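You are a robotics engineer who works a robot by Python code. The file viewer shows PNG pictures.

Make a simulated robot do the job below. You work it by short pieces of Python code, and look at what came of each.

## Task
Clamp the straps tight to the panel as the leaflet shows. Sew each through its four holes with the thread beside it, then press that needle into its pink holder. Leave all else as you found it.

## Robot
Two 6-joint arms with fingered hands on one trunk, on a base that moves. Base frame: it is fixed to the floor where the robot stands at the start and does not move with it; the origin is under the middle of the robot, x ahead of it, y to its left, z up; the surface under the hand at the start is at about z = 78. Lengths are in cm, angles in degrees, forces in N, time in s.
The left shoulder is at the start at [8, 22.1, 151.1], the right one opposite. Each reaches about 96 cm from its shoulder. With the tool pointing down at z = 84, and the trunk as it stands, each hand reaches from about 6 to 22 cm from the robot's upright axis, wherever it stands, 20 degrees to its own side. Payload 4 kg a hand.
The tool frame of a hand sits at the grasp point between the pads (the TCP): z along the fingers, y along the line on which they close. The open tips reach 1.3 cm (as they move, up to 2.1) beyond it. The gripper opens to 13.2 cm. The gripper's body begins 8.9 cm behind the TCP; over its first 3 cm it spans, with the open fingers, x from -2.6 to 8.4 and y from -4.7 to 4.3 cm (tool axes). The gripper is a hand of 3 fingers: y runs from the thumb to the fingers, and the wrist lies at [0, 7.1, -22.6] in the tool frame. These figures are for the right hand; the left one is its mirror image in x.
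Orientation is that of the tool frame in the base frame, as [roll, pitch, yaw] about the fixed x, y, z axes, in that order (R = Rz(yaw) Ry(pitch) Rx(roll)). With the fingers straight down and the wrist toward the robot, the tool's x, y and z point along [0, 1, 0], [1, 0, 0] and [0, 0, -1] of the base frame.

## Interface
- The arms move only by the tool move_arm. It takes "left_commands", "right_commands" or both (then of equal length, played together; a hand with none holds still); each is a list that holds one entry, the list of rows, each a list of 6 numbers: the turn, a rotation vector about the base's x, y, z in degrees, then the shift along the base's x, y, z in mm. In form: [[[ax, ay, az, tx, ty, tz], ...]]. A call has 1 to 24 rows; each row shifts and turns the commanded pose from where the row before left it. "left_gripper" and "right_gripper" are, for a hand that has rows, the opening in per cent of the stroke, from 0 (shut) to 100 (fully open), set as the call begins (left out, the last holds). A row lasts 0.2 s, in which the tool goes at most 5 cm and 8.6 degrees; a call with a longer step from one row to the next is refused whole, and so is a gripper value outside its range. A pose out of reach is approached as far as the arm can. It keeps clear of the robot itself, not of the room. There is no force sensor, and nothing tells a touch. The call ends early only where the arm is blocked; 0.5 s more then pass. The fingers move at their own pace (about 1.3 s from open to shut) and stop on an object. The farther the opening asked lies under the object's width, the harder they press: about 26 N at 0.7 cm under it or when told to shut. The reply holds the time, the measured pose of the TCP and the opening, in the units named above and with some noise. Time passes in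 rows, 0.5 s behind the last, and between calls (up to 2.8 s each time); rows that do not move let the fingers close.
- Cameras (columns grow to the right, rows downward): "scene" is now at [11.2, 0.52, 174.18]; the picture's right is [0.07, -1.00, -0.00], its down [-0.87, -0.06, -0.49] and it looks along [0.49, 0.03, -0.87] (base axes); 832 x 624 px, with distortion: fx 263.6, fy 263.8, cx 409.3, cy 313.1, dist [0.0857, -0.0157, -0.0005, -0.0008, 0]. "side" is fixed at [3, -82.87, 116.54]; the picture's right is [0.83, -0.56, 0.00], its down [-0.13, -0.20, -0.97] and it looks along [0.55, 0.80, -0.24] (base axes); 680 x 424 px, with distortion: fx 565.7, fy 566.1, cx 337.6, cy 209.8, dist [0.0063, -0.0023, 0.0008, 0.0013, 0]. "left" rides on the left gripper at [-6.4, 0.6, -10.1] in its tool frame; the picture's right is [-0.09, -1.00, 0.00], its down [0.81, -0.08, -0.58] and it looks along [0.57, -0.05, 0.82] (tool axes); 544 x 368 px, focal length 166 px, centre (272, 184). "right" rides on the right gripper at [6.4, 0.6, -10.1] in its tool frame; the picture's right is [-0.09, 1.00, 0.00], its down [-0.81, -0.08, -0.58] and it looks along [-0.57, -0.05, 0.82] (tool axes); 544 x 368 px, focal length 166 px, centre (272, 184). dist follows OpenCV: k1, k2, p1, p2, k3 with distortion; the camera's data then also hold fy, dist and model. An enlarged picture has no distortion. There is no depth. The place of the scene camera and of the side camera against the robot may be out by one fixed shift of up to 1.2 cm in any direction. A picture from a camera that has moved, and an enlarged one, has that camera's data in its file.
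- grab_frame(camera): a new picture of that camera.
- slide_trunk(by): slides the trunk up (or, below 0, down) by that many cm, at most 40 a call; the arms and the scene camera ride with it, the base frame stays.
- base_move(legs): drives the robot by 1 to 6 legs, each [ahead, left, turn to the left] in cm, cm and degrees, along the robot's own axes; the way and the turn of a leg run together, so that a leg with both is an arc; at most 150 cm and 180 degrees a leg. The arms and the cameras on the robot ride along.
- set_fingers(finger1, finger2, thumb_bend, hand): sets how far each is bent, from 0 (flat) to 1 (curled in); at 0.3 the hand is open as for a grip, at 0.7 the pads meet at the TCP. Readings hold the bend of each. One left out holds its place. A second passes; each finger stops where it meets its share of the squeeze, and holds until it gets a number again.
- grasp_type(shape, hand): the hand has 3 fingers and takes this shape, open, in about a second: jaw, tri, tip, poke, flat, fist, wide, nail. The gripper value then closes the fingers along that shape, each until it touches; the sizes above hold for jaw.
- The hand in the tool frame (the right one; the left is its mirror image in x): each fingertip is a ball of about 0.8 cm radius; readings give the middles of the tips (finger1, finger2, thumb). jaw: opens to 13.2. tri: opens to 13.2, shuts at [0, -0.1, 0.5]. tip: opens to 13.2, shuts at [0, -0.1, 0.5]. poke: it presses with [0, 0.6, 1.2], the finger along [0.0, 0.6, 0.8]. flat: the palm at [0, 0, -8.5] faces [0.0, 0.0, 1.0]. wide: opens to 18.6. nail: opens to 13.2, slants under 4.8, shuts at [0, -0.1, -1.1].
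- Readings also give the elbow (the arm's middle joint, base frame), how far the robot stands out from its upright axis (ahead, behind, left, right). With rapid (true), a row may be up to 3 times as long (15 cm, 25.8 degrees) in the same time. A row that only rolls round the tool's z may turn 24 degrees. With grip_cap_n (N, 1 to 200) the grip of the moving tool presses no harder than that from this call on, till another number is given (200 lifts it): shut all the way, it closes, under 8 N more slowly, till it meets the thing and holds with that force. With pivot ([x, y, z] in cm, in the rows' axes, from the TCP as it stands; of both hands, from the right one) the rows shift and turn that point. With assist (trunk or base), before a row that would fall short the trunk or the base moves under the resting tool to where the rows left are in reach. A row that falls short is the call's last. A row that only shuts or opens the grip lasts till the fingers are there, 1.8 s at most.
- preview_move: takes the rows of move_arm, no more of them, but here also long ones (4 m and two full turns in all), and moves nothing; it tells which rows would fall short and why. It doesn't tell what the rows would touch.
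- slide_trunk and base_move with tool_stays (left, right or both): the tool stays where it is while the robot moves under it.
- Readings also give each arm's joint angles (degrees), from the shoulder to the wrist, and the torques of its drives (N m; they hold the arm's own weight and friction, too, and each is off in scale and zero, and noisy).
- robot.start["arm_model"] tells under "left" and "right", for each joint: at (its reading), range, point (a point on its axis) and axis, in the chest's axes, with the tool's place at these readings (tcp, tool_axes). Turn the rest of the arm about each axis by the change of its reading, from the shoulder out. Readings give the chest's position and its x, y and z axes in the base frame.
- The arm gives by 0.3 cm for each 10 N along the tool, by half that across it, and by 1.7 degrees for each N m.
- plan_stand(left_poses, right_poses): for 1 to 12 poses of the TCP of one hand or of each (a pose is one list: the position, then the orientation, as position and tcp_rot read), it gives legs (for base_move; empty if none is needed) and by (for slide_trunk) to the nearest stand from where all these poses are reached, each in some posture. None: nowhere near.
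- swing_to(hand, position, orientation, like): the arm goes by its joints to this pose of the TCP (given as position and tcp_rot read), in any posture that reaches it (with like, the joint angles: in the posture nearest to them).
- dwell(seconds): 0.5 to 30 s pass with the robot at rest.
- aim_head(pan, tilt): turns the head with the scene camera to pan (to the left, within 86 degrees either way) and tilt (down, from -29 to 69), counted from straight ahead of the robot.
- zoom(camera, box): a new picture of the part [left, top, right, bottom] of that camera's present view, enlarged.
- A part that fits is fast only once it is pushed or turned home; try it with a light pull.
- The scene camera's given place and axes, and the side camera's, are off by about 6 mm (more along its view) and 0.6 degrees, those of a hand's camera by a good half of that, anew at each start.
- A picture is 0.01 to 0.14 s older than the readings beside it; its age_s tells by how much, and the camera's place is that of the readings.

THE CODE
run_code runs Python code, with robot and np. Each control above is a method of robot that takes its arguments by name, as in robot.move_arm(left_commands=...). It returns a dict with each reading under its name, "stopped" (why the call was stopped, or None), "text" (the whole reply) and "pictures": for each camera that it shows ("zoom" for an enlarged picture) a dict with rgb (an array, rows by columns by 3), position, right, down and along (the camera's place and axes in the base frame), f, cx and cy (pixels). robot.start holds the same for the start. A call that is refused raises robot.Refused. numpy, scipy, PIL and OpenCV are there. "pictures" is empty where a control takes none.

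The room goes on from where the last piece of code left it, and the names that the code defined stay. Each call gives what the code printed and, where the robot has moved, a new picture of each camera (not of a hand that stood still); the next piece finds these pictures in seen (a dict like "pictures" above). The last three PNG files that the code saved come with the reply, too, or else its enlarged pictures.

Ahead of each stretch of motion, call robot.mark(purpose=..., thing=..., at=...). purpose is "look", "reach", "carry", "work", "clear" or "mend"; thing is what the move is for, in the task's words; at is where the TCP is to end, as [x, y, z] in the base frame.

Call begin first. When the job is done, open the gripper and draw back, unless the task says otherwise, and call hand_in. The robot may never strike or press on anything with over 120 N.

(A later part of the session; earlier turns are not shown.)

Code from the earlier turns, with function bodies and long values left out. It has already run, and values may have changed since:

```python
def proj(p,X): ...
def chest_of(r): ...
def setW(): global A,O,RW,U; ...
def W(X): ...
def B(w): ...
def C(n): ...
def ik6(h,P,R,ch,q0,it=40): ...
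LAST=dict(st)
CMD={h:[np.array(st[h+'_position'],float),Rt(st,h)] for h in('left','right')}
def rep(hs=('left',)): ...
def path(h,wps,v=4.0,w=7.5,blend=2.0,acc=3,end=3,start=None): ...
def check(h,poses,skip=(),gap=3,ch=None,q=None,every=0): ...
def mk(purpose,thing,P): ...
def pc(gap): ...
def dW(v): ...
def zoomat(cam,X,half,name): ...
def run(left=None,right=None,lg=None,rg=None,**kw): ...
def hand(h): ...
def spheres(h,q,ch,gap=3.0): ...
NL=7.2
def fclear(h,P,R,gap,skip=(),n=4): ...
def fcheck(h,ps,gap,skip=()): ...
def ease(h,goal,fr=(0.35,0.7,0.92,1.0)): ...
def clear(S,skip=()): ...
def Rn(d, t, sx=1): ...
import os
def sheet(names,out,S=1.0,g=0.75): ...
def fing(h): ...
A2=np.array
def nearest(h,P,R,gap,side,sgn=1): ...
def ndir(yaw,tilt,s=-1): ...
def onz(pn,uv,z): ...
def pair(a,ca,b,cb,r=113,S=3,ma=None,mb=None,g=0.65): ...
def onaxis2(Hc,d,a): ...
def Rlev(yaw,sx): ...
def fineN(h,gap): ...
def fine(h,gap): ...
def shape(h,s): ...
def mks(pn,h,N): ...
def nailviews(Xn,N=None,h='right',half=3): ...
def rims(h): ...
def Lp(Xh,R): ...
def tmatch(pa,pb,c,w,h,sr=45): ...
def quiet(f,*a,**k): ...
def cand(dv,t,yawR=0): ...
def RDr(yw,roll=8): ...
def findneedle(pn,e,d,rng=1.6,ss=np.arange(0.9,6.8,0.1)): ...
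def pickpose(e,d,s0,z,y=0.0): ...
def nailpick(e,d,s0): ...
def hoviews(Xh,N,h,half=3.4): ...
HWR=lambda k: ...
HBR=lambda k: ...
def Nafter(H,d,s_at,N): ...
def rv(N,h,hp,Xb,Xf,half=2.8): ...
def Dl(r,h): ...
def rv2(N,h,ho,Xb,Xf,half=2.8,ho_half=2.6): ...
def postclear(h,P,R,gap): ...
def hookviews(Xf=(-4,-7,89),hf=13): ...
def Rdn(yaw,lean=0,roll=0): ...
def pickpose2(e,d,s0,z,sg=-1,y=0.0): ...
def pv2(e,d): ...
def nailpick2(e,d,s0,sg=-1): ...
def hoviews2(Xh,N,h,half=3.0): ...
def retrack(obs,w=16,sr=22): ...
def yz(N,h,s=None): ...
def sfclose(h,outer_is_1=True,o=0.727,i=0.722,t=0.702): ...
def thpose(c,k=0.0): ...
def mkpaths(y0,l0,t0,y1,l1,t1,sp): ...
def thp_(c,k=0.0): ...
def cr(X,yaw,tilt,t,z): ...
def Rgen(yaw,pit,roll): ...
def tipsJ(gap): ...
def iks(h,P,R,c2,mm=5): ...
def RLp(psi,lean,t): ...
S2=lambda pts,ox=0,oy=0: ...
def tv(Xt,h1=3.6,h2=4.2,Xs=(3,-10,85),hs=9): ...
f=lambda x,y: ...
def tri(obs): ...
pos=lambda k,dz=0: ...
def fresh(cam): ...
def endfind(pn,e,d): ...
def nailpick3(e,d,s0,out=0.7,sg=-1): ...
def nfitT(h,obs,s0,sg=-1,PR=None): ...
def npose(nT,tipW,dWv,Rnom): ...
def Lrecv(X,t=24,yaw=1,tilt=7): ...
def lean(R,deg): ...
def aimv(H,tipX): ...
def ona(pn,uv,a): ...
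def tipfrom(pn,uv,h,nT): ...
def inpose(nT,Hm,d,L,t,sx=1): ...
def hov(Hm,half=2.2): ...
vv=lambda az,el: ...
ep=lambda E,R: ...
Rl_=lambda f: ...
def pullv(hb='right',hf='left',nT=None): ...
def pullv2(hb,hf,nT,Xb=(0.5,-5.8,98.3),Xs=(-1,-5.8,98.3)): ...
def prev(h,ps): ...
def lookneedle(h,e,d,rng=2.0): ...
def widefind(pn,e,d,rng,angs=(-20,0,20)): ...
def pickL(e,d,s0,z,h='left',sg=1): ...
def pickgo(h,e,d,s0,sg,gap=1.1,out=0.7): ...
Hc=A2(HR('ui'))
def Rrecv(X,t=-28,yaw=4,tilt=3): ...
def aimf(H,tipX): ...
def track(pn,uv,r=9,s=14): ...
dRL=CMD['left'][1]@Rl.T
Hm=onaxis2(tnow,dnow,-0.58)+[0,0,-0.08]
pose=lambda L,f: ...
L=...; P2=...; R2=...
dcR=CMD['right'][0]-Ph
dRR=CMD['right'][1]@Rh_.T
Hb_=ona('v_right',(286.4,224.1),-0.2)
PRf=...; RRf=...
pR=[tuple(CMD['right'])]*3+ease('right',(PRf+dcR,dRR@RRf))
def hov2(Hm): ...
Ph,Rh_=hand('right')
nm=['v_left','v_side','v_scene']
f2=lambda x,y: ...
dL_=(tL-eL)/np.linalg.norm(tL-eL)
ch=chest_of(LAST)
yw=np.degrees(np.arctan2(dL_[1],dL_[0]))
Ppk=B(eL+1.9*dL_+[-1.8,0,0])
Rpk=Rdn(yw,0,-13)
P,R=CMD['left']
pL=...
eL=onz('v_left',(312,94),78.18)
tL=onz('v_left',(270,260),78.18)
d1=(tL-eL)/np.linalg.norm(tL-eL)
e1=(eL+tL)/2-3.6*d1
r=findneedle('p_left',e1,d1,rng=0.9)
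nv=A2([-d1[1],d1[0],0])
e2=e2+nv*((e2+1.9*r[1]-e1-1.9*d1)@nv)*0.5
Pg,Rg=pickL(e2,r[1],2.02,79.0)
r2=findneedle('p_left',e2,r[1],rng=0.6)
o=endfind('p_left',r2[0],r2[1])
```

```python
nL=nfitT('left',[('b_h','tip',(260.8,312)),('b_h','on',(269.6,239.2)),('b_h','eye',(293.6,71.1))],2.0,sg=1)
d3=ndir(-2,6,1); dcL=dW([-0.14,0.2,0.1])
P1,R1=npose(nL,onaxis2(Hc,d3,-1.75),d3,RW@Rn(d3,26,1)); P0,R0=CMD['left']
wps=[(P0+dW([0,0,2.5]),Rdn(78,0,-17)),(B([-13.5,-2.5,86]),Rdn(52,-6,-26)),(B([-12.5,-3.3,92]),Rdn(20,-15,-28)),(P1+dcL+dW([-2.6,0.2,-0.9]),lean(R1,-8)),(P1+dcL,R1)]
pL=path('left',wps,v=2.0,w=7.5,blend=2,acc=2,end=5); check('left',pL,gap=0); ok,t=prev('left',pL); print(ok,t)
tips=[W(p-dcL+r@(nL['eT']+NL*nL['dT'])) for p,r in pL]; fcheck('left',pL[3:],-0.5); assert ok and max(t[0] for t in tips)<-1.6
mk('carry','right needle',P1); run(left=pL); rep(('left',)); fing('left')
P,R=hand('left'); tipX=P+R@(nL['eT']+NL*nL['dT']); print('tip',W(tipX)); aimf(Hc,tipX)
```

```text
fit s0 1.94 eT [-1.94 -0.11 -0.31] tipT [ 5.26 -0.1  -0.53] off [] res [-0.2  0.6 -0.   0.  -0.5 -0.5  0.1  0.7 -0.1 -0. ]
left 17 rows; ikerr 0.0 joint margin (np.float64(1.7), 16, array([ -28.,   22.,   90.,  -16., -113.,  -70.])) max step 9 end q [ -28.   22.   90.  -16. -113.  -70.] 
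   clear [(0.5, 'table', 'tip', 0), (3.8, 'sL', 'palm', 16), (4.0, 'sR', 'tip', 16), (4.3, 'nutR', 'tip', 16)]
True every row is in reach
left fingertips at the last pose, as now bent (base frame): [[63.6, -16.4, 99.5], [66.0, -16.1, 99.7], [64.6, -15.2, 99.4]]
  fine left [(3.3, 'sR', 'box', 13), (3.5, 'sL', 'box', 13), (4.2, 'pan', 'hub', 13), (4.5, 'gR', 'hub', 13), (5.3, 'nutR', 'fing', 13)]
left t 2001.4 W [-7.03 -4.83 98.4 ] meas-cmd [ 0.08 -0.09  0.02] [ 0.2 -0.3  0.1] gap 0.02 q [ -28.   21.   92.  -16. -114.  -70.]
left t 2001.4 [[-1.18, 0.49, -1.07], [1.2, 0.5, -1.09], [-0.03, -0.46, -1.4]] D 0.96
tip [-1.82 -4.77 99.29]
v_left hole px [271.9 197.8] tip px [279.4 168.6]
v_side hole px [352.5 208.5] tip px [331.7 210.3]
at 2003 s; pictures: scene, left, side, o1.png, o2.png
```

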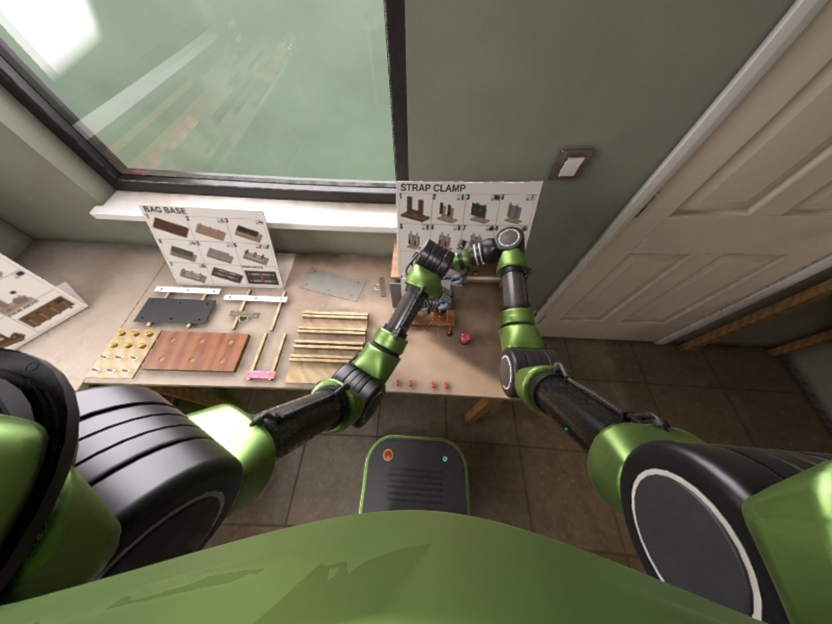

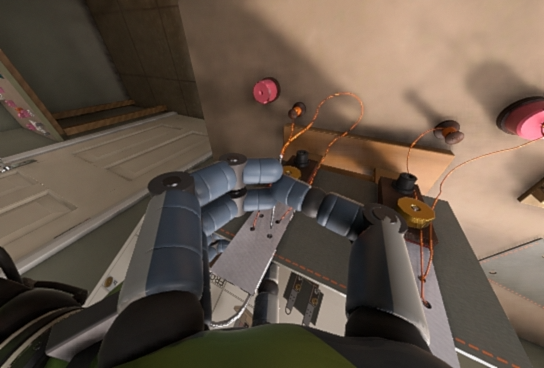

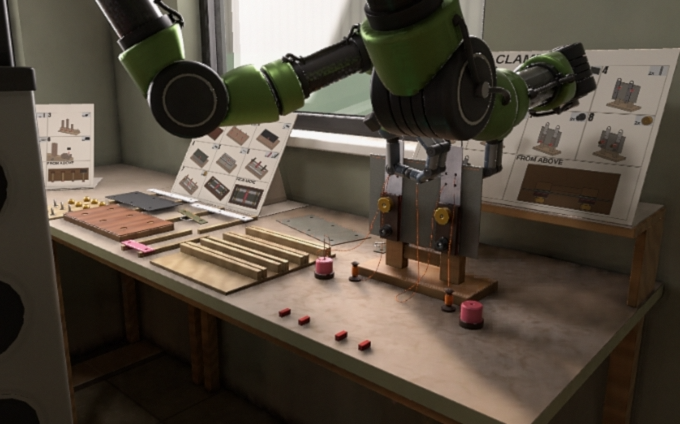

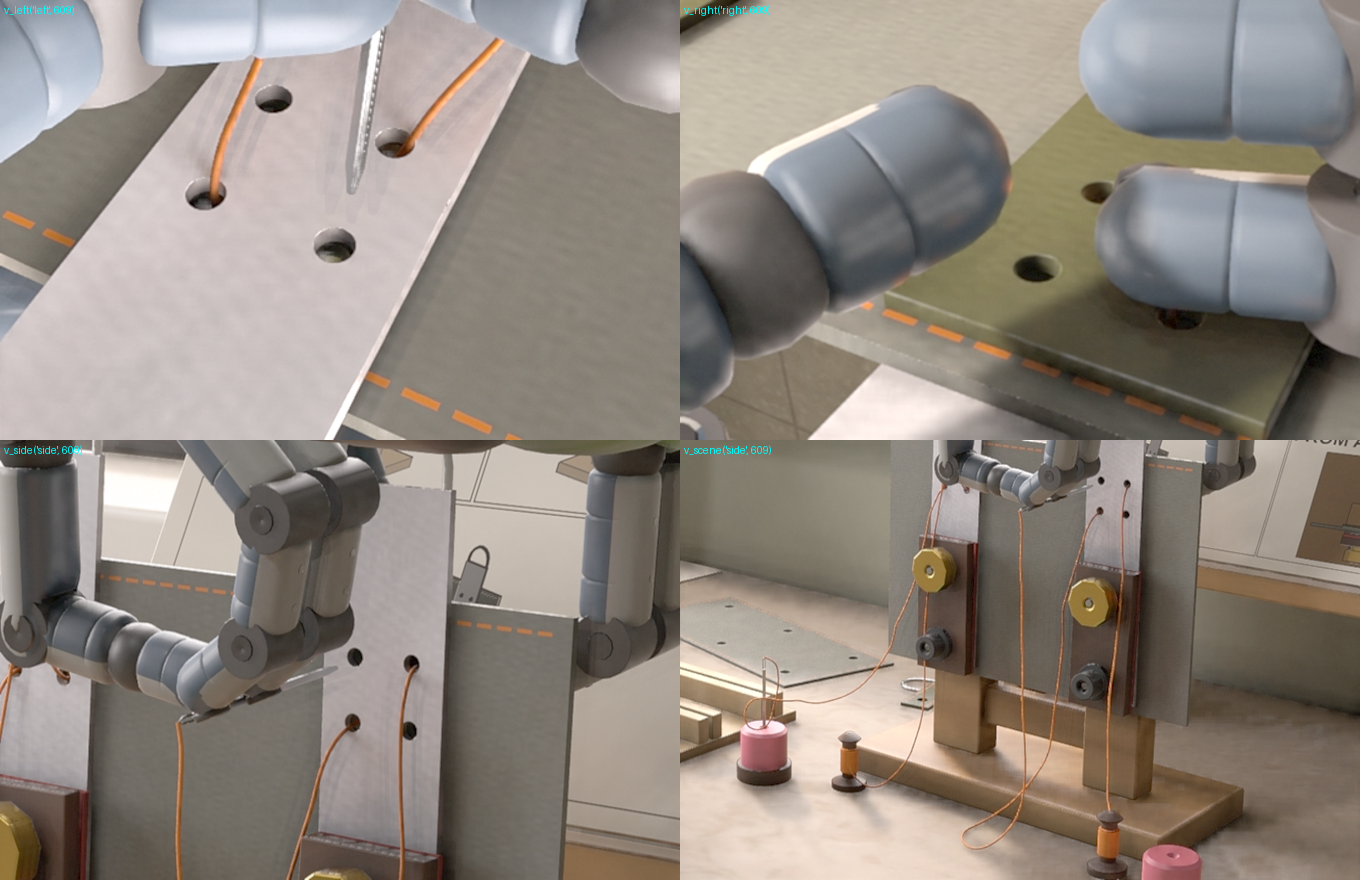

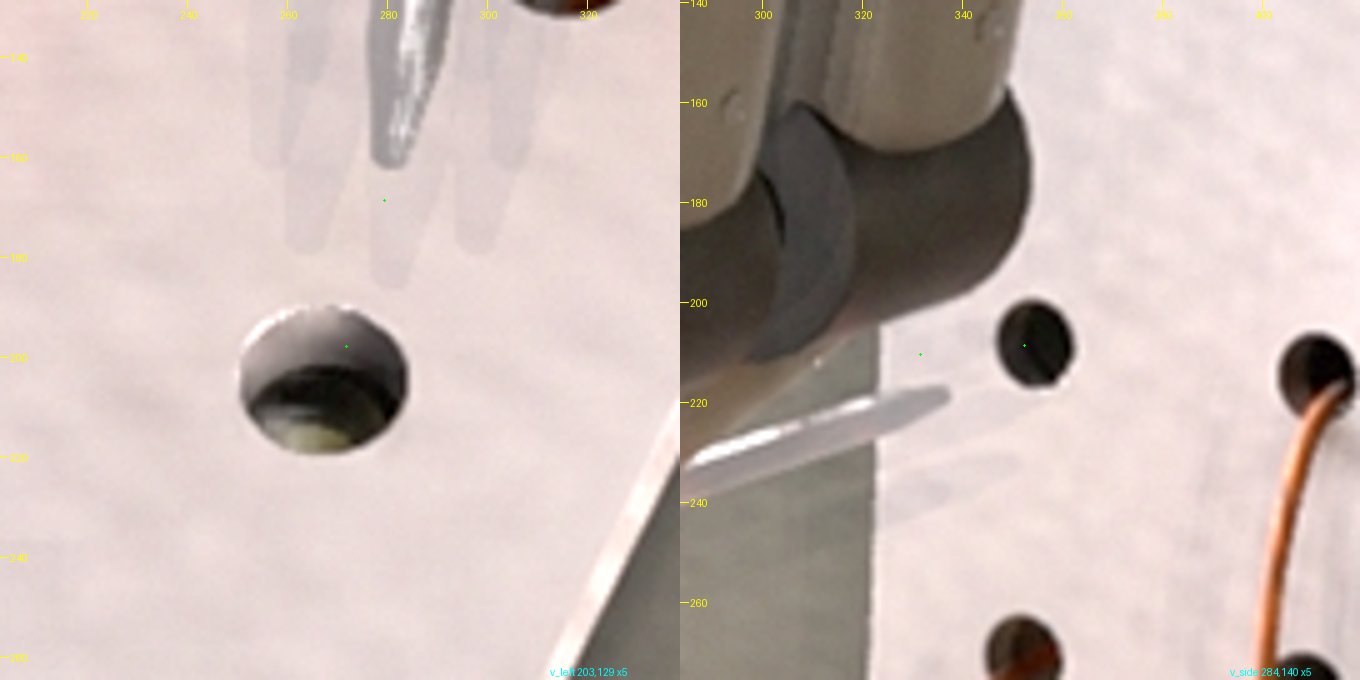

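```python
Hf=A2([-0.95,Hc[1],Hc[2]]); oL=A2([267.3,204.5])-proj(C('v_left'),B(Hf)); oS=A2([354.7,208.3])-proj(C('v_side'),B(Hf))
dl,sl=track('v_left',(281,157)); print(dl,sl); assert np.abs(dl).max()<4 and sl>0.8
tW=tri([('v_left',A2([280.5,160.5])+dl-oL),('v_side',A2([337,218])-oS)]); print('tip',tW)
P,R=hand('left'); HsL=ona('v_left',(267.3,204.5),-0.95); tT=R.T@(B(tW+HsL-Hf)-P); print('tipT',tT,HsL)
mid=A2([0,-0.11,-0.36]); dT=(tT-mid)/np.linalg.norm(tT-mid); nL={'eT':tT-NL*dT,'dT':dT}; dnow=RW.T@R@dT; print(dnow)
HmL=onaxis2(HsL,dnow,-0.58); HmL[1:]=HsL[1:]+0.3*(HmL-HsL)[1:]
tgt=onaxis2(HmL,dnow,-0.8); mv=tgt-W(P+R@tT)-[0,0,0.04]; print(mv); P,R=CMD['left']; lat=mv-dnow*(mv@dnow)
pL=[(P+dW(lat*a_+dnow*(mv@dnow)*b_),R) for a_,b_ in((0.6,0.15),(1,0.4),(1,0.75),(1,1))]
mk('work','right needle',pL[-1][0]); run(left=pL); Pl,Rl=hand('left'); tnow=W(Pl+Rl@tT); er=tnow-onaxis2(HmL,dnow,tnow[0]); print('err',er); zoomat('side',B(Hf),2,'a_side'); zoomat('left',B(Hf),1.6,'a_left'); os.remove('a_side.png'); os.remove('a_left.png')
pair('a_left',(272,184),'a_side',(340,212),r=68,S=5,g=0.8)
assert np.linalg.norm(er)<0.16
dcL=CMD['left'][0]-Pl; dRL=CMD['left'][1]@Rl.T; Hm=HmL; d3=ndir(-1.5,5,1)
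pose=lambda L,f:npose(nL,Hm+(dnow*(1-f)+d3*f)*L,dnow*(1-f)+d3*f,Rl)
for L in np.arange(2.2,3.3,0.03):
    P2,R2=pose(L,1)
    if nearest('left',P2,R2,-0.55,-1,-1)[0]<0.08: break
print('L',L,nearest('left',P2,R2,-0.55,-1,-1),W(P2))
pL=[(p+dcL,dRL@r) for p,r in(pose(-0.22+(L+0.22)*f,f) for f in (0.1,0.26,0.45,0.64,0.8,0.92,1.0))]
Ph,Rh_=hand('right'); dRR=CMD['right'][1]@Rh_.T; dcR=dW([-0.2,-0.08,0.25]); Hb_=ona('v_right',((1038-680)*0.8,268*368/440),-0.2); print(Hb_)
PRf,RRf=Rrecv(onaxis2(Hb_+[0,0,0.04],d3,1.86),-28,4,3); print(nearest('right',PRf,RRf,0.9,1,-1),nearest('right',PRf,RRf,-0.55,1,-1),W(PRf),W(Ph))
pR=ease('right',(PRf+dcR,dRR@RRf))
mk('work','right needle',pL[-1][0]); run(left=pL,right=pR,rg=pc(1.05)); rep(('left','right')); fing('left'); hov2(Hm)
```

```text
[-1.  0.] 0.91
tip [-1.8  -4.85 99.04]
tipT [ 5.28 -0.07 -0.39] [-0.95 -4.92 99.38]
[ 0.99 -0.05  0.09]
[ 1.   -0.06  0.15]
err [ 0.   -0.25 -0.02]
Traceback (most recent call last):
  File "code840", line 11, in <module>
    assert np.linalg.norm(er)<0.16
           ^^^^^^^^^^^^^^^^^^^^^^^
AssertionError
at 2004 s; pictures: scene, left, side, o2.png
```

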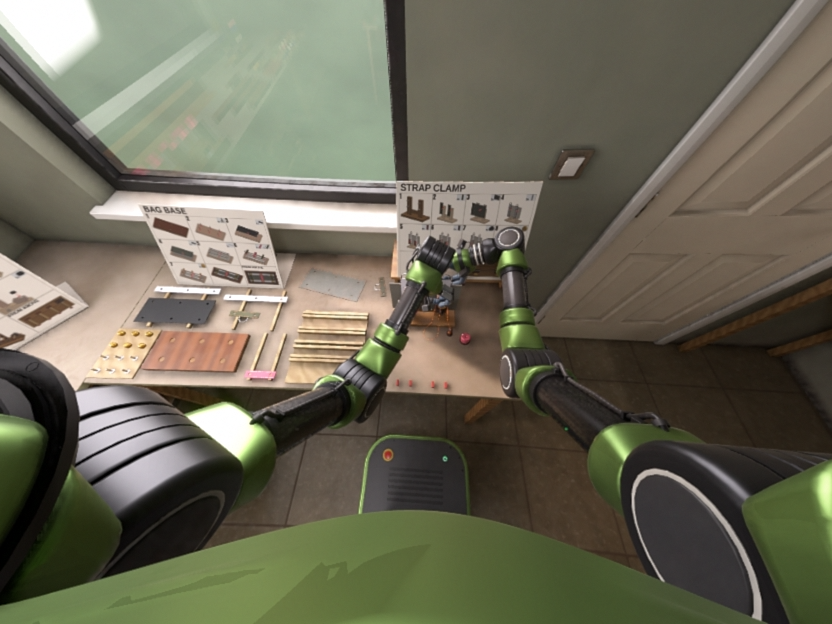

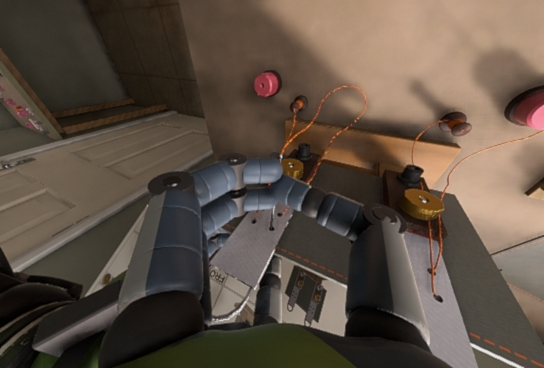

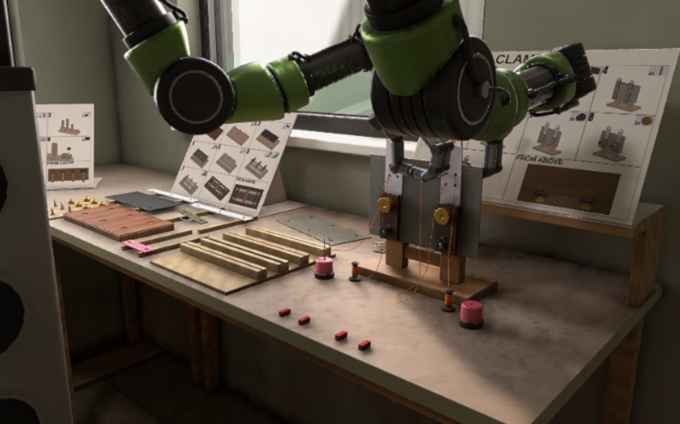

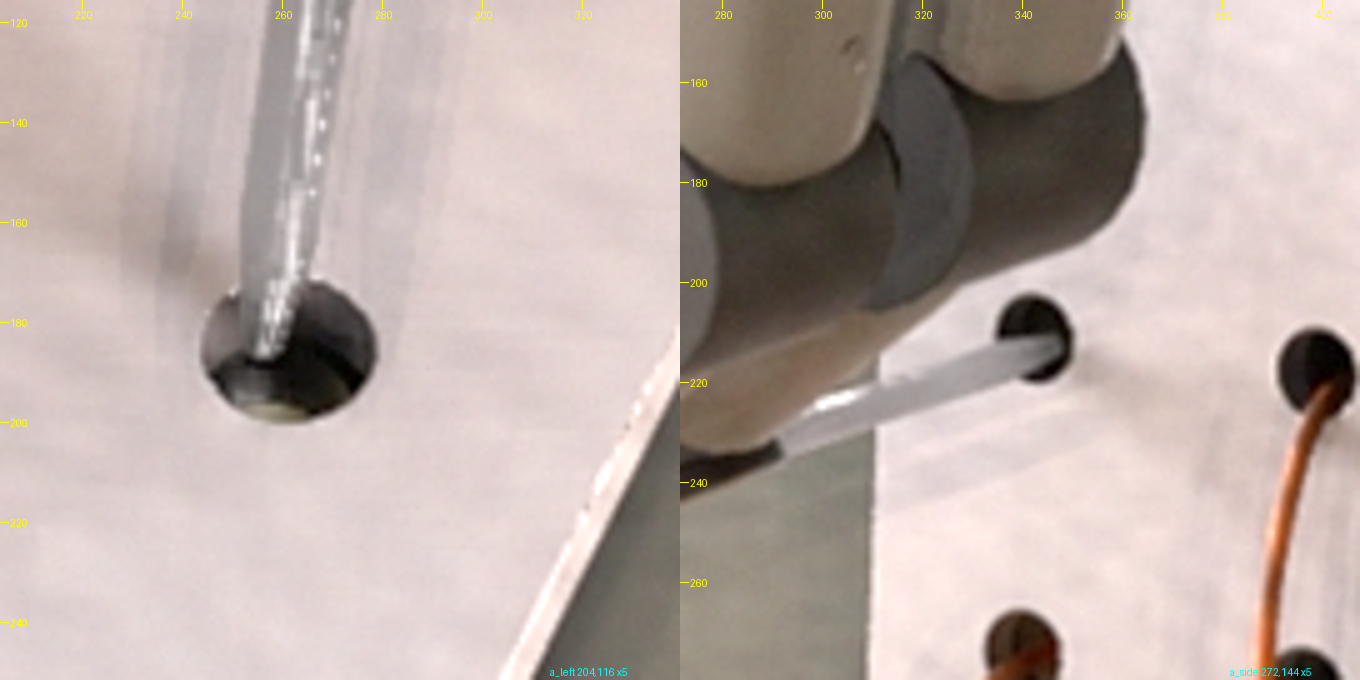

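```python
dcL=CMD['left'][0]-Pl; dRL=CMD['left'][1]@Rl.T; Hm=onaxis2(tnow,dnow,-0.58)+[0,0.06,0.03]; d3=ndir(-1.5,5,1)
pose=lambda L,f:npose(nL,Hm+(dnow*(1-f)+d3*f)*L,dnow*(1-f)+d3*f,Rl)
for L in np.arange(2.2,3.3,0.03):
    P2,R2=pose(L,1)
    if nearest('left',P2,R2,-0.55,-1,-1)[0]<0.08: break
print('L',L,nearest('left',P2,R2,-0.55,-1,-1),W(P2))
pL=[(p+dcL,dRL@r) for p,r in(pose(-0.22+(L+0.22)*f,f) for f in (0.1,0.26,0.45,0.64,0.8,0.92,1.0))]
Ph,Rh_=hand('right'); dRR=CMD['right'][1]@Rh_.T; dcR=dW([-0.2,-0.08,0.25]); Hb_=ona('v_right',((1038-680)*0.8,268*368/440),-0.2); print(Hb_)
PRf,RRf=Rrecv(onaxis2(Hb_+[0,0,0.02],d3,1.84),-28,4,3); print(nearest('right',PRf,RRf,0.9,1,-1),nearest('right',PRf,RRf,-0.55,1,-1),W(PRf),W(Ph))
pR=ease('right',(PRf+dcR,dRR@RRf))
mk('work','right needle',pL[-1][0]); run(left=pL,right=pR,rg=pc(1.05)); rep(('left','right')); fing('left'); hov2(Hm)
```

```text
L 2.679999999999997 (0.05, 'hub') [-3.15 -5.3  98.89]
[-0.2  -5.11 99.19]
(0.16, 'fing') (-0.07, 'hub') [ 1.86 -5.04 98.84] [ 1.92 -5.08 98.77]
left t 2005.4 W [-3.01 -5.24 98.82] meas-cmd [ 0.17 -0.3  -0.01] [ 0.3 -0.3 -0.2] gap 0.02 q [ -27.   27.   83.  -16. -111.  -70.]
right t 2005.4 W [ 1.75 -5.03 98.74] meas-cmd [ 0.09  0.09 -0.35] [-0.2  0.3  0.4] gap 1.01 q [  0.  27.  71.  69. -96.  93.]
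left t 2005.4 [[-1.21, 0.54, -1.12], [1.21, 0.62, -0.96], [0.0, -0.39, -1.32]] D 0.97
at 2005 s; pictures: scene, left, side, o1.png
```

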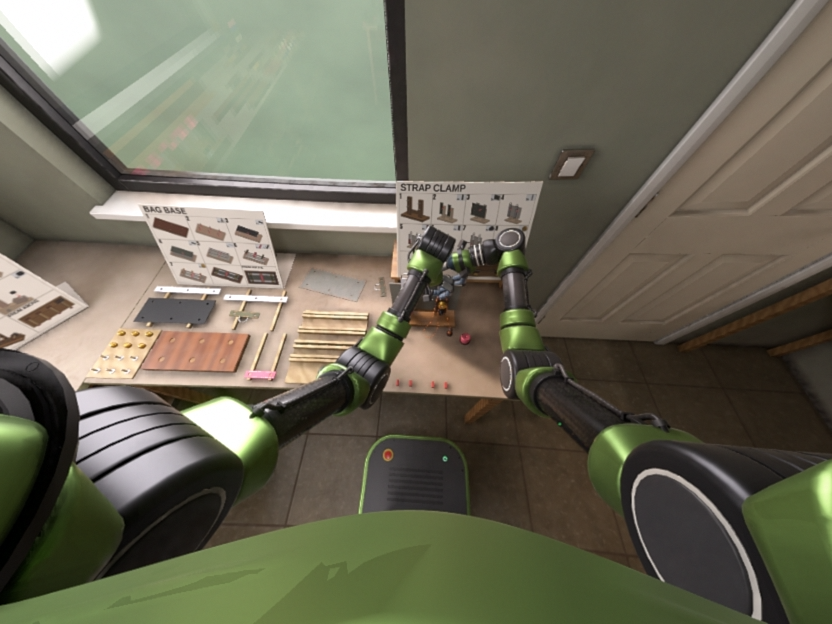

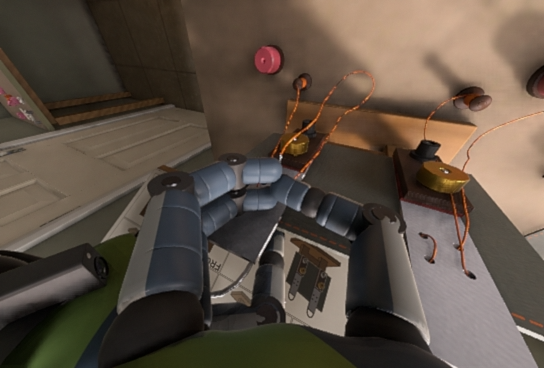

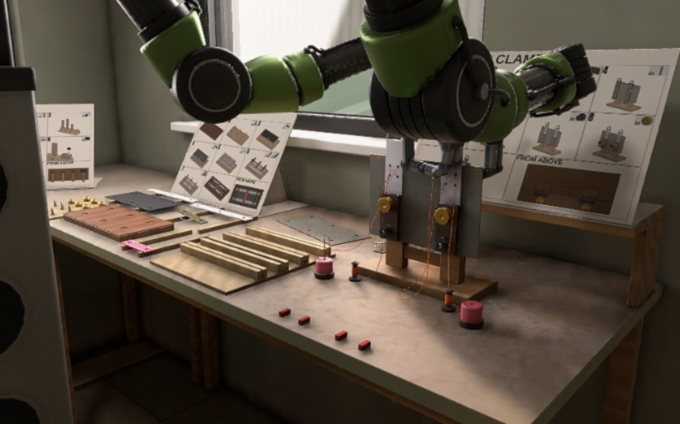

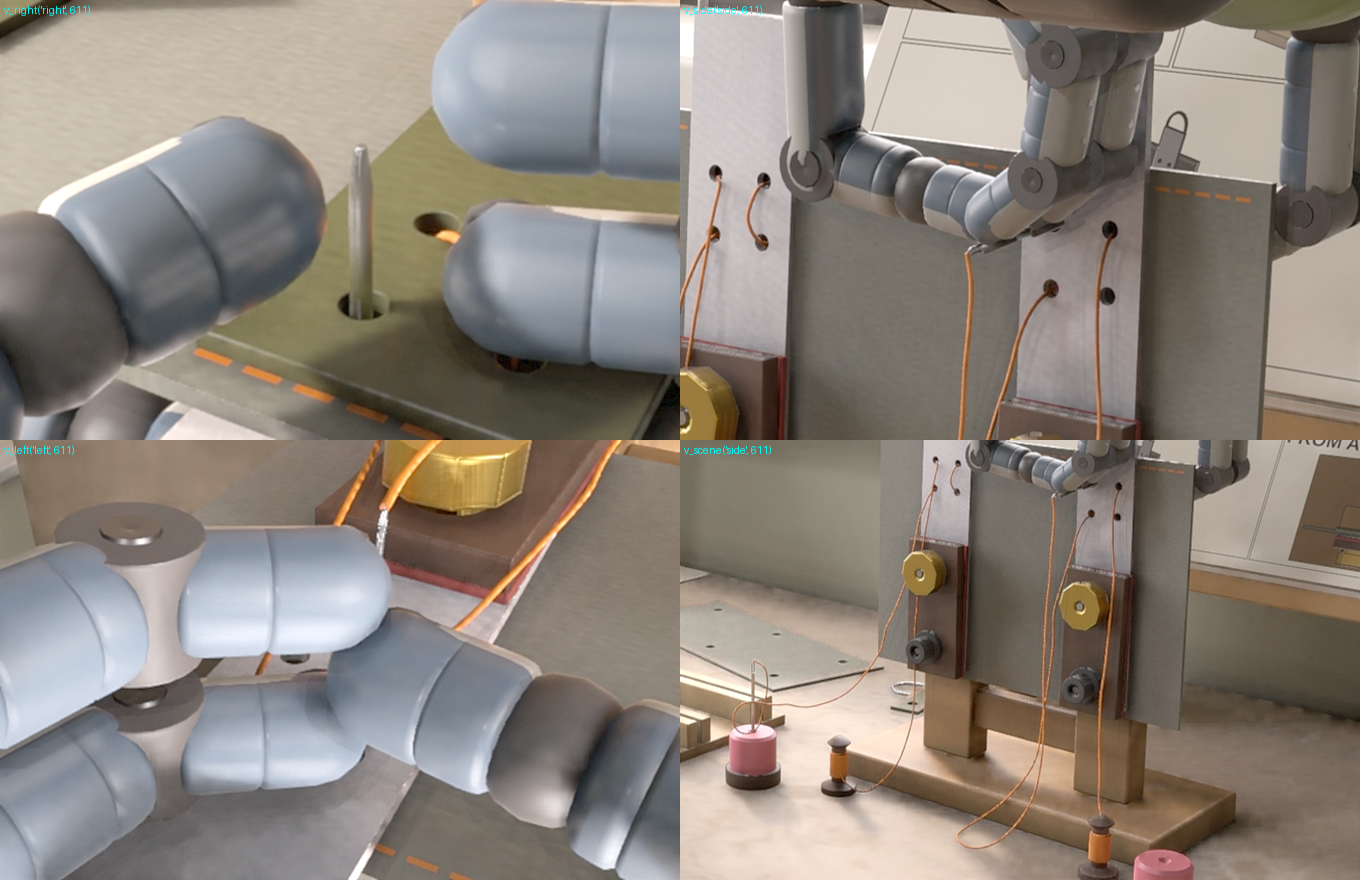

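```python
Pl,Rl=hand('left'); Ph,Rh_=hand('right'); tipL=W(Pl+Rl@tT); dn=RW.T@Rl@nL['dT']; print('tip by L',tipL,dn)
tR=ona('v_right',(288.8,122.9),tipL[0]); mR=ona('v_right',(288.8,255.1),-0.2); print(tR,mR)
tT_,mT_=Rh_.T@(B(tR)-Ph),Rh_.T@(B(mR)-Ph); m2=Rh_.T@(B(onaxis2(mR,dn,tipL[0]))-Ph); print('in R',tT_,mT_,'by direction',m2)
tT_=(tT_+m2)/2; c0=tT_+(mT_-tT_)*(-0.5-tT_[0])/(mT_[0]-tT_[0]); err=A2([0,c0[1]+0.13,c0[2]+0.52]); print('err',err); assert np.linalg.norm(err)<0.5
P,R=CMD['right']; mk('reach','right needle',P+R@err)
if np.linalg.norm(err)>0.15: run(right=[(P+R@err*f,R) for f in(0.6,1.0)])
run(right=[tuple(CMD['right'])],rg=0,grip_cap_n=5); fing('right'); rep(('right',))
P,R=CMD['right']; dp=dn+[0,0,0.06]; mk('work','right needle',P+dW(dp)*1.17)
run(right=[(P,R)]*3+[(P+dW(dp)*1.17*f,R) for f in(0.25,0.6,0.88,1.0)],left=[tuple(CMD['left'])],lg=pc(0.6)); fing('left'); fing('right'); rep(('left','right')); hov2(Hm)
Pl,Rl=hand('left'); print([proj(C('v_left'),Pl+Rl@A2([x,-0.11,z])).round() for x,z in((-0.82,-0.36),(-0.82,-0.06),(2.15,-0.36))]); zoomat('side',Pl+Rl@[0.5,0,-0.4],1.2,'a_side'); os.remove('a_side.png')
ms=[np.array([Pl+Rl@A2([x,-0.11,-0.36]) for x in(-0.82,0,1.2,2.15)])]; pair('v_left',(272,184),'a_side',(340,212),r=113,S=3,ma=ms,mb=ms)
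```

```text
tip by L [ 2.22 -5.1  99.56] [ 1.   -0.03  0.09]
[ 2.22 -5.33 99.66] [-0.2  -5.05 99.18]
in R [ 0.46 -0.16 -0.89] [-1.95 -0.38 -0.37] by direction [ 0.46 -0.2  -0.56]
err [ 0.   -0.13 -0.06]
right t 2006.4 [[1.13, 0.26, -1.04], [-1.16, 0.38, -0.99], [0.02, -0.82, -1.01]] D 1.14
right t 2006.4 W [ 1.77 -5.02 98.77] meas-cmd [ 0.11  0.1  -0.32] [-0.2  0.3  0.4] gap 0.01 q [  0.  27.  71.  69. -96.  93.]
left t 2008.9 [[-1.2, 1.12, -1.16], [1.29, 1.05, -1.04], [0.02, -1.05, -1.26]] D 2.13
right t 2008.9 [[1.2, 0.4, -1.08], [-1.22, 0.43, -1.13], [-0.01, -0.56, -1.3]] D 0.98
left t 2008.9 W [-3.02 -5.25 98.84] meas-cmd [ 0.16 -0.3   0.01] [ 0.3 -0.4 -0.2] gap 0.52 q [ -27.   27.   84.  -16. -111.  -70.]
right t 2008.9 W [ 2.97 -4.95 98.88] meas-cmd [ 0.14  0.21 -0.38] [-0.2  0.3  0.4] gap 0.01 q [  0.  29.  68.  69. -95.  92.]
[array([300., 122.]), array([299., 113.]), array([280., 261.])]
at 2009 s; pictures: scene, right, left, side, o1.png, o2.png
```

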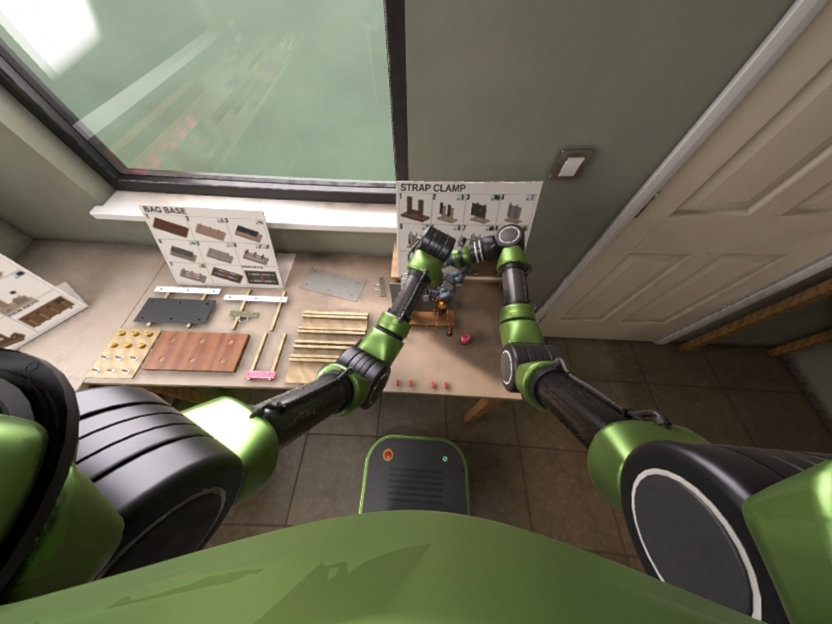

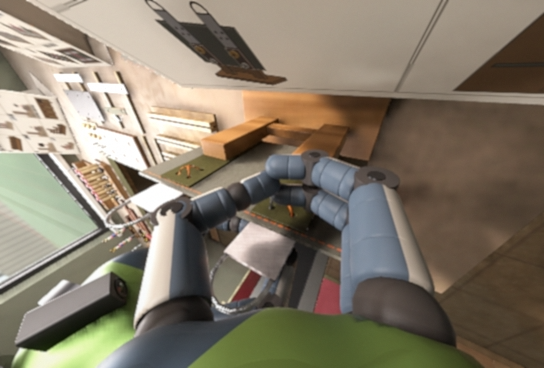

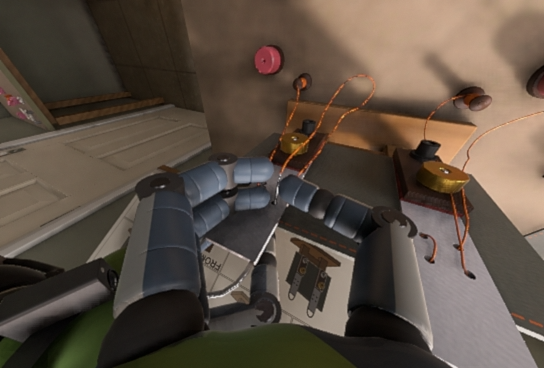

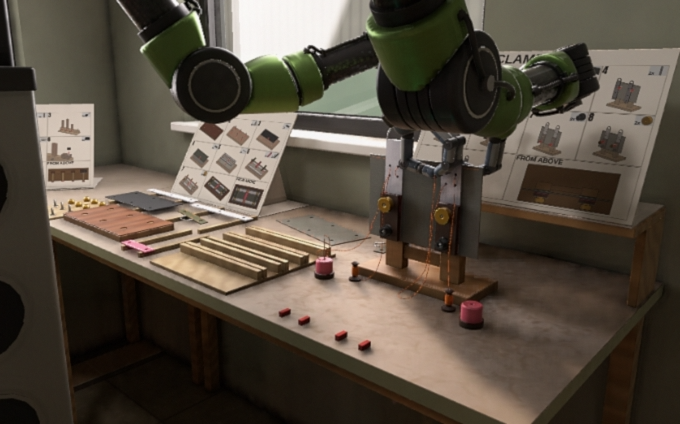

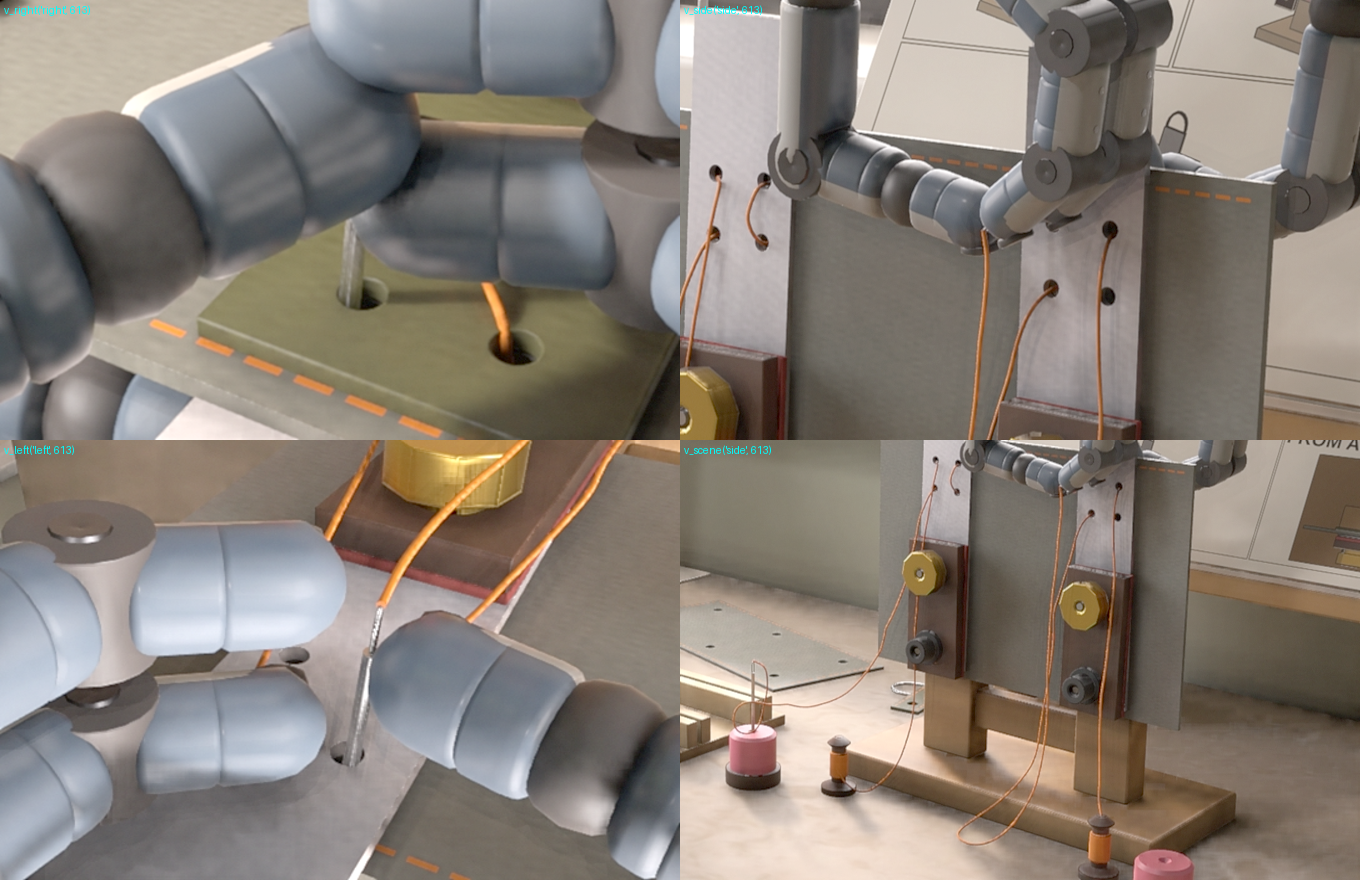

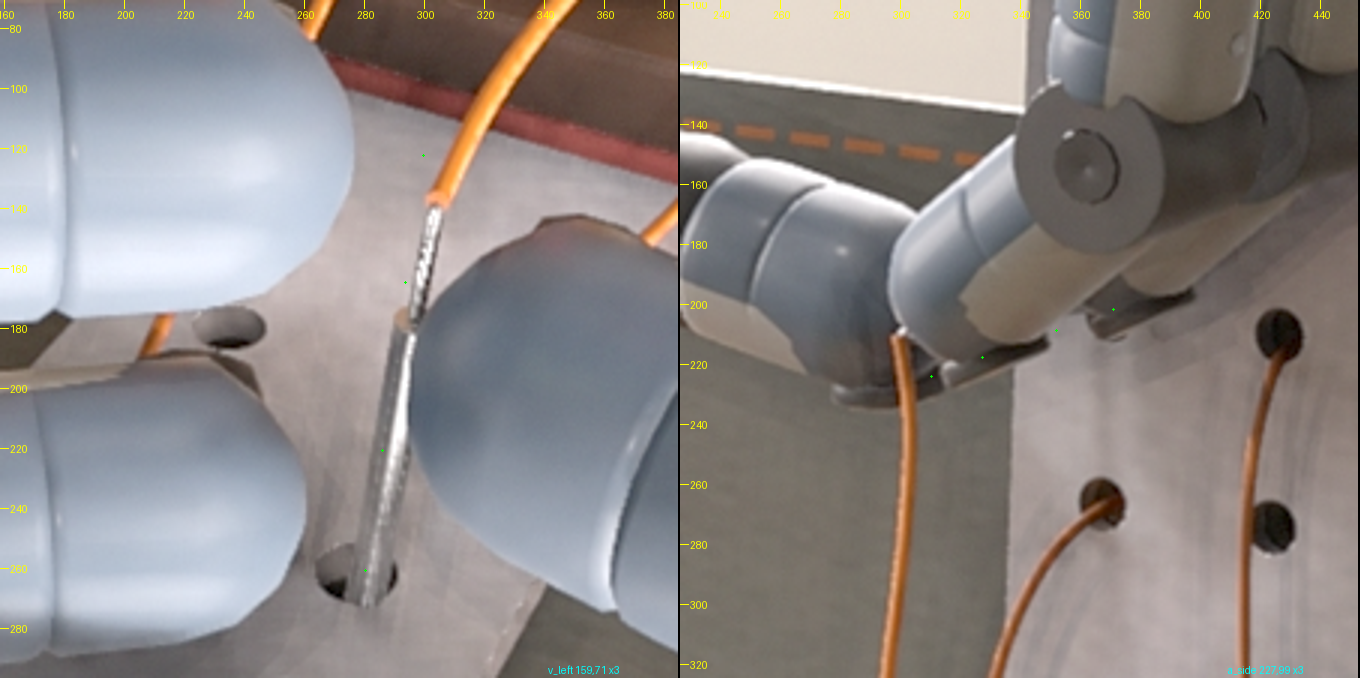

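```python
P,R=CMD['right']; Pn=P-dW(dn)*0.24+R@[0,0,-0.2]; Pl_,Rl_2=CMD['left']; Pln=Pl_+Rl_2@[0,-0.13,0]; mk('work','right needle',Pn)
run(right=[(P+(Pn-P)*f,R) for f in(0.6,1)],left=[(Pl_+(Pln-Pl_)*f,Rl_2) for f in(0.6,1)]); Pl,Rl=hand('left')
zoomat('side',Pl+Rl@[0.5,0,-0.4],1.2,'a_side'); zoomat('left',B([-2.9,Hm[1],Hm[2]+0.2]),3,'a_left')
run(left=[tuple(CMD['left'])],lg=0,grip_cap_n=5); fing('left'); fing('right')
zoomat('side',Pl+Rl@[0.5,0,-0.4],1.2,'b_side'); zoomat('left',B([-2.9,Hm[1],Hm[2]+0.2]),3,'b_left'); [os.remove(n+'.png') for n in('a_side','a_left','b_side','b_left')]
ms=[np.array([Pl+Rl@A2([x,-0.11,-0.36]) for x in(-1.05,0,1.2,2.15)])]
pair('a_left',(272,184),'a_side',(340,212),r=113,S=3,ma=ms,mb=ms); os.rename('o2.png','o1.png'); pair('b_left',(272,184),'b_side',(340,212),r=113,S=3,ma=ms,mb=ms)
```

```text
left t 2010.8 [[-1.2, 0.61, -1.2], [1.19, 0.74, -1.14], [-0.01, -0.58, -1.29]] D 1.25
right t 2010.8 [[1.2, 0.4, -1.08], [-1.17, 0.48, -1.02], [-0.01, -0.56, -1.3]] D 1.00
at 2011 s; pictures: scene, left, side, o1.png, o2.png
```

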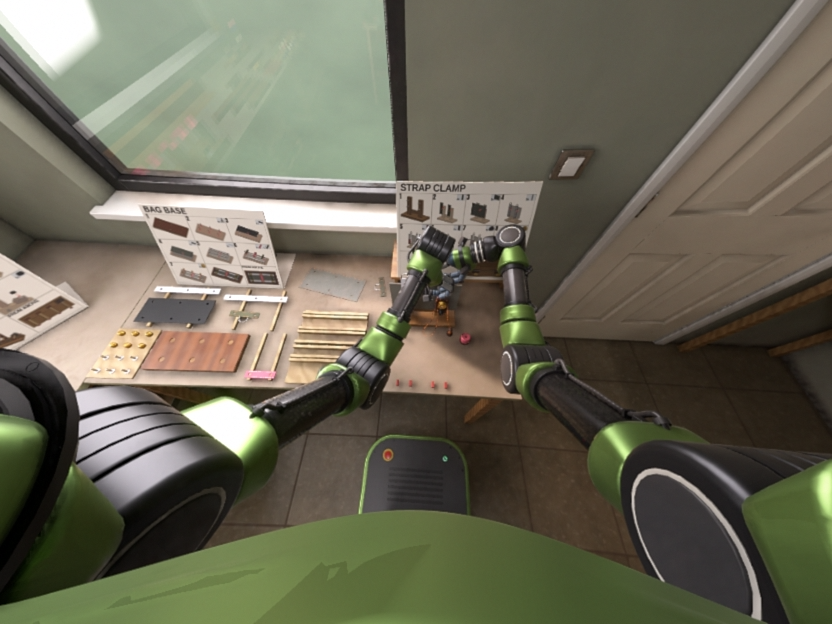

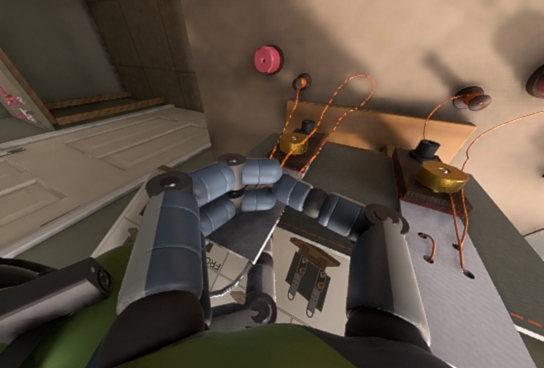

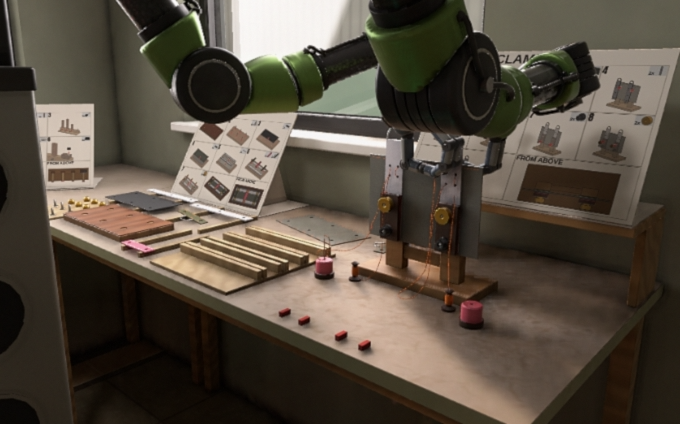

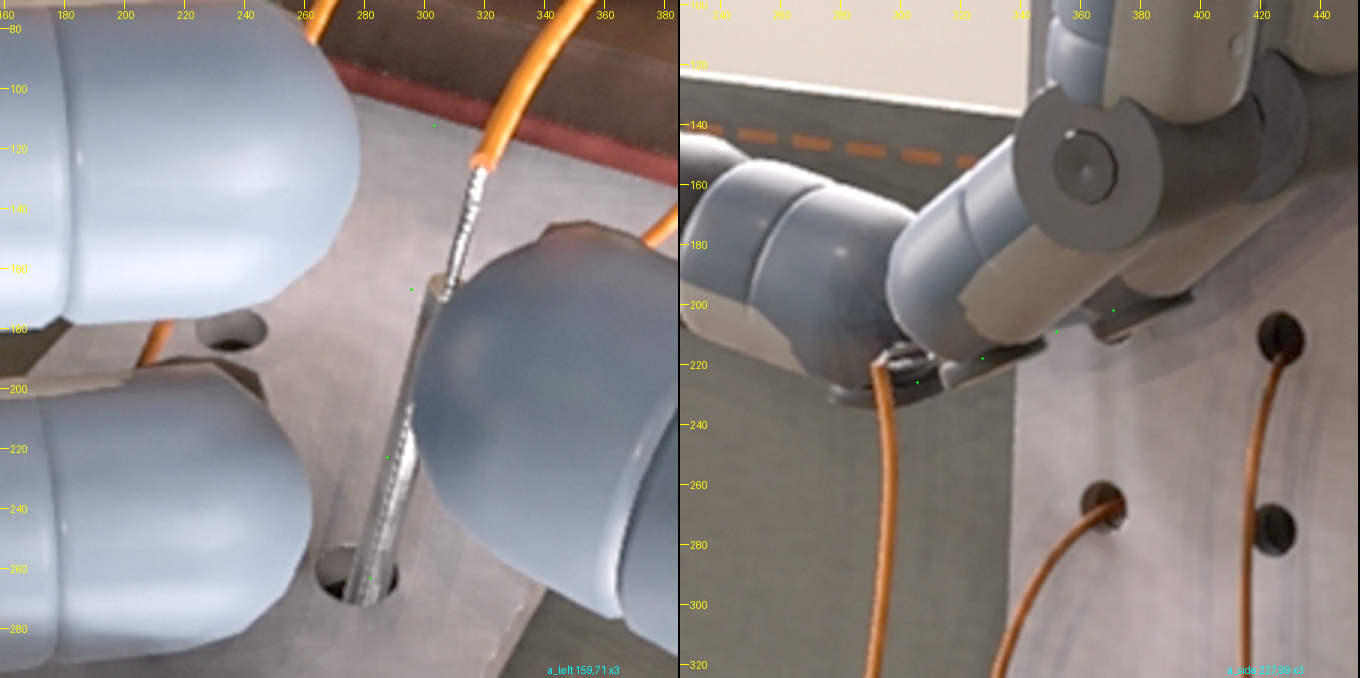

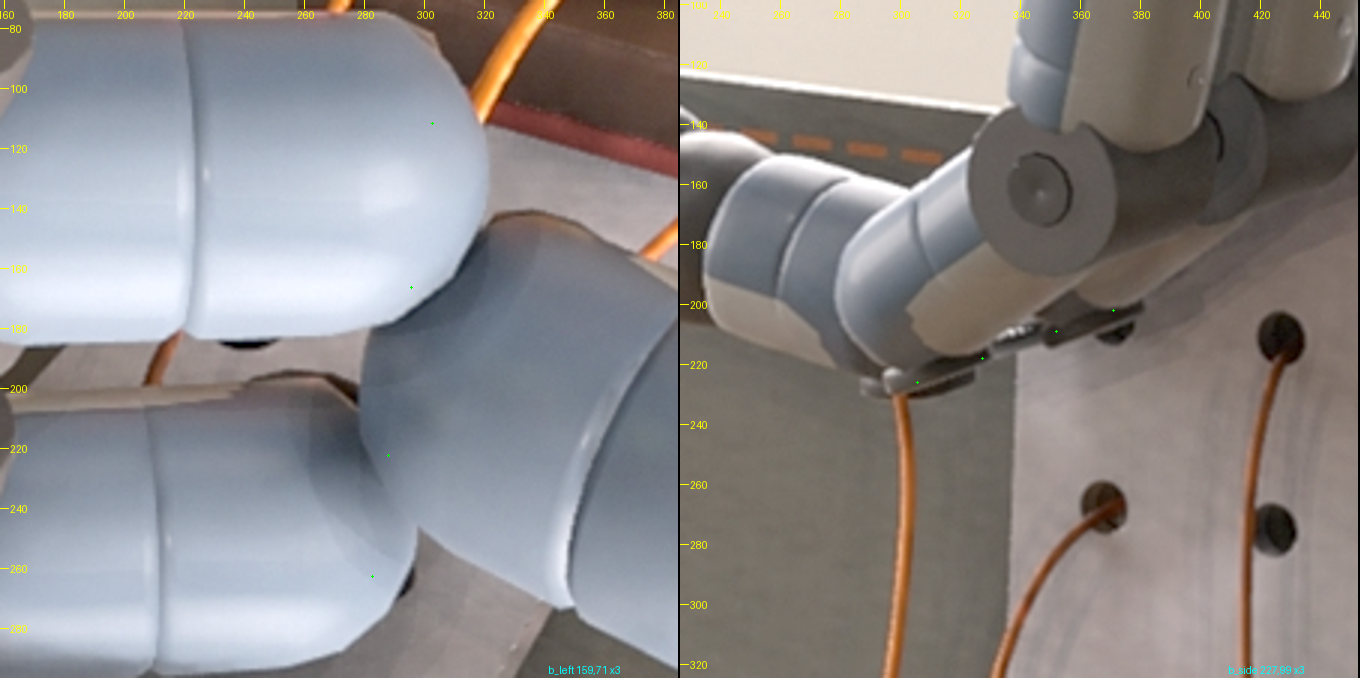

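```python
P,R=CMD['right']; Pn=P-dW(dn)*1.0+R@[0,0.05,0.17]; mk('reach','right needle',Pn)
run(right=[(P,R)]*2+[(P+(Pn-P)*f,R) for f in(0.3,0.7,1.0)],rg=pc(0.3)); zoomat('right',B([1.7,Hm[1],Hm[2]+0.3]),2.6,'a_right')
run(right=[(Pn,R)],rg=0,grip_cap_n=6); fing('right'); rep(('right',)); zoomat('right',B([1.7,Hm[1],Hm[2]+0.3]),2.6,'b_right'); Pl,Rl=hand('left'); zoomat('side',Pl+Rl@[0.5,0,-0.4],1.2,'b_side'); zoomat('side',B([-5,-3,89]),13,'v_scene')
nm=['a_right','b_right','b_side','v_scene']; [os.remove(n+'.png') for n in nm]; sheet(nm,'o1.png',g=0.6)
Ph,Rh_=hand('right'); print([(proj(C('a_right'),Ph+Rh_@A2([x,-0.13,z]))*[1.25,440/368]).round() for x,z in((1.45,-0.5),(1.45,-0.2),(-2.0,-0.5))])
```

```text
right t 2013.6 [[1.17, 0.47, -0.98], [-1.23, 0.37, -1.08], [0.01, -0.61, -1.21]] D 1.03
right t 2013.6 W [ 1.78 -5.06 98.88] meas-cmd [ 0.18  0.12 -0.27] [-0.   0.4  0.4] gap 0.02 q [  0.  27.  72.  69. -96.  93.]
[array([354., 105.]), array([354.,  93.]), array([379., 335.])]
at 2014 s; pictures: scene, right, side, o1.png
```

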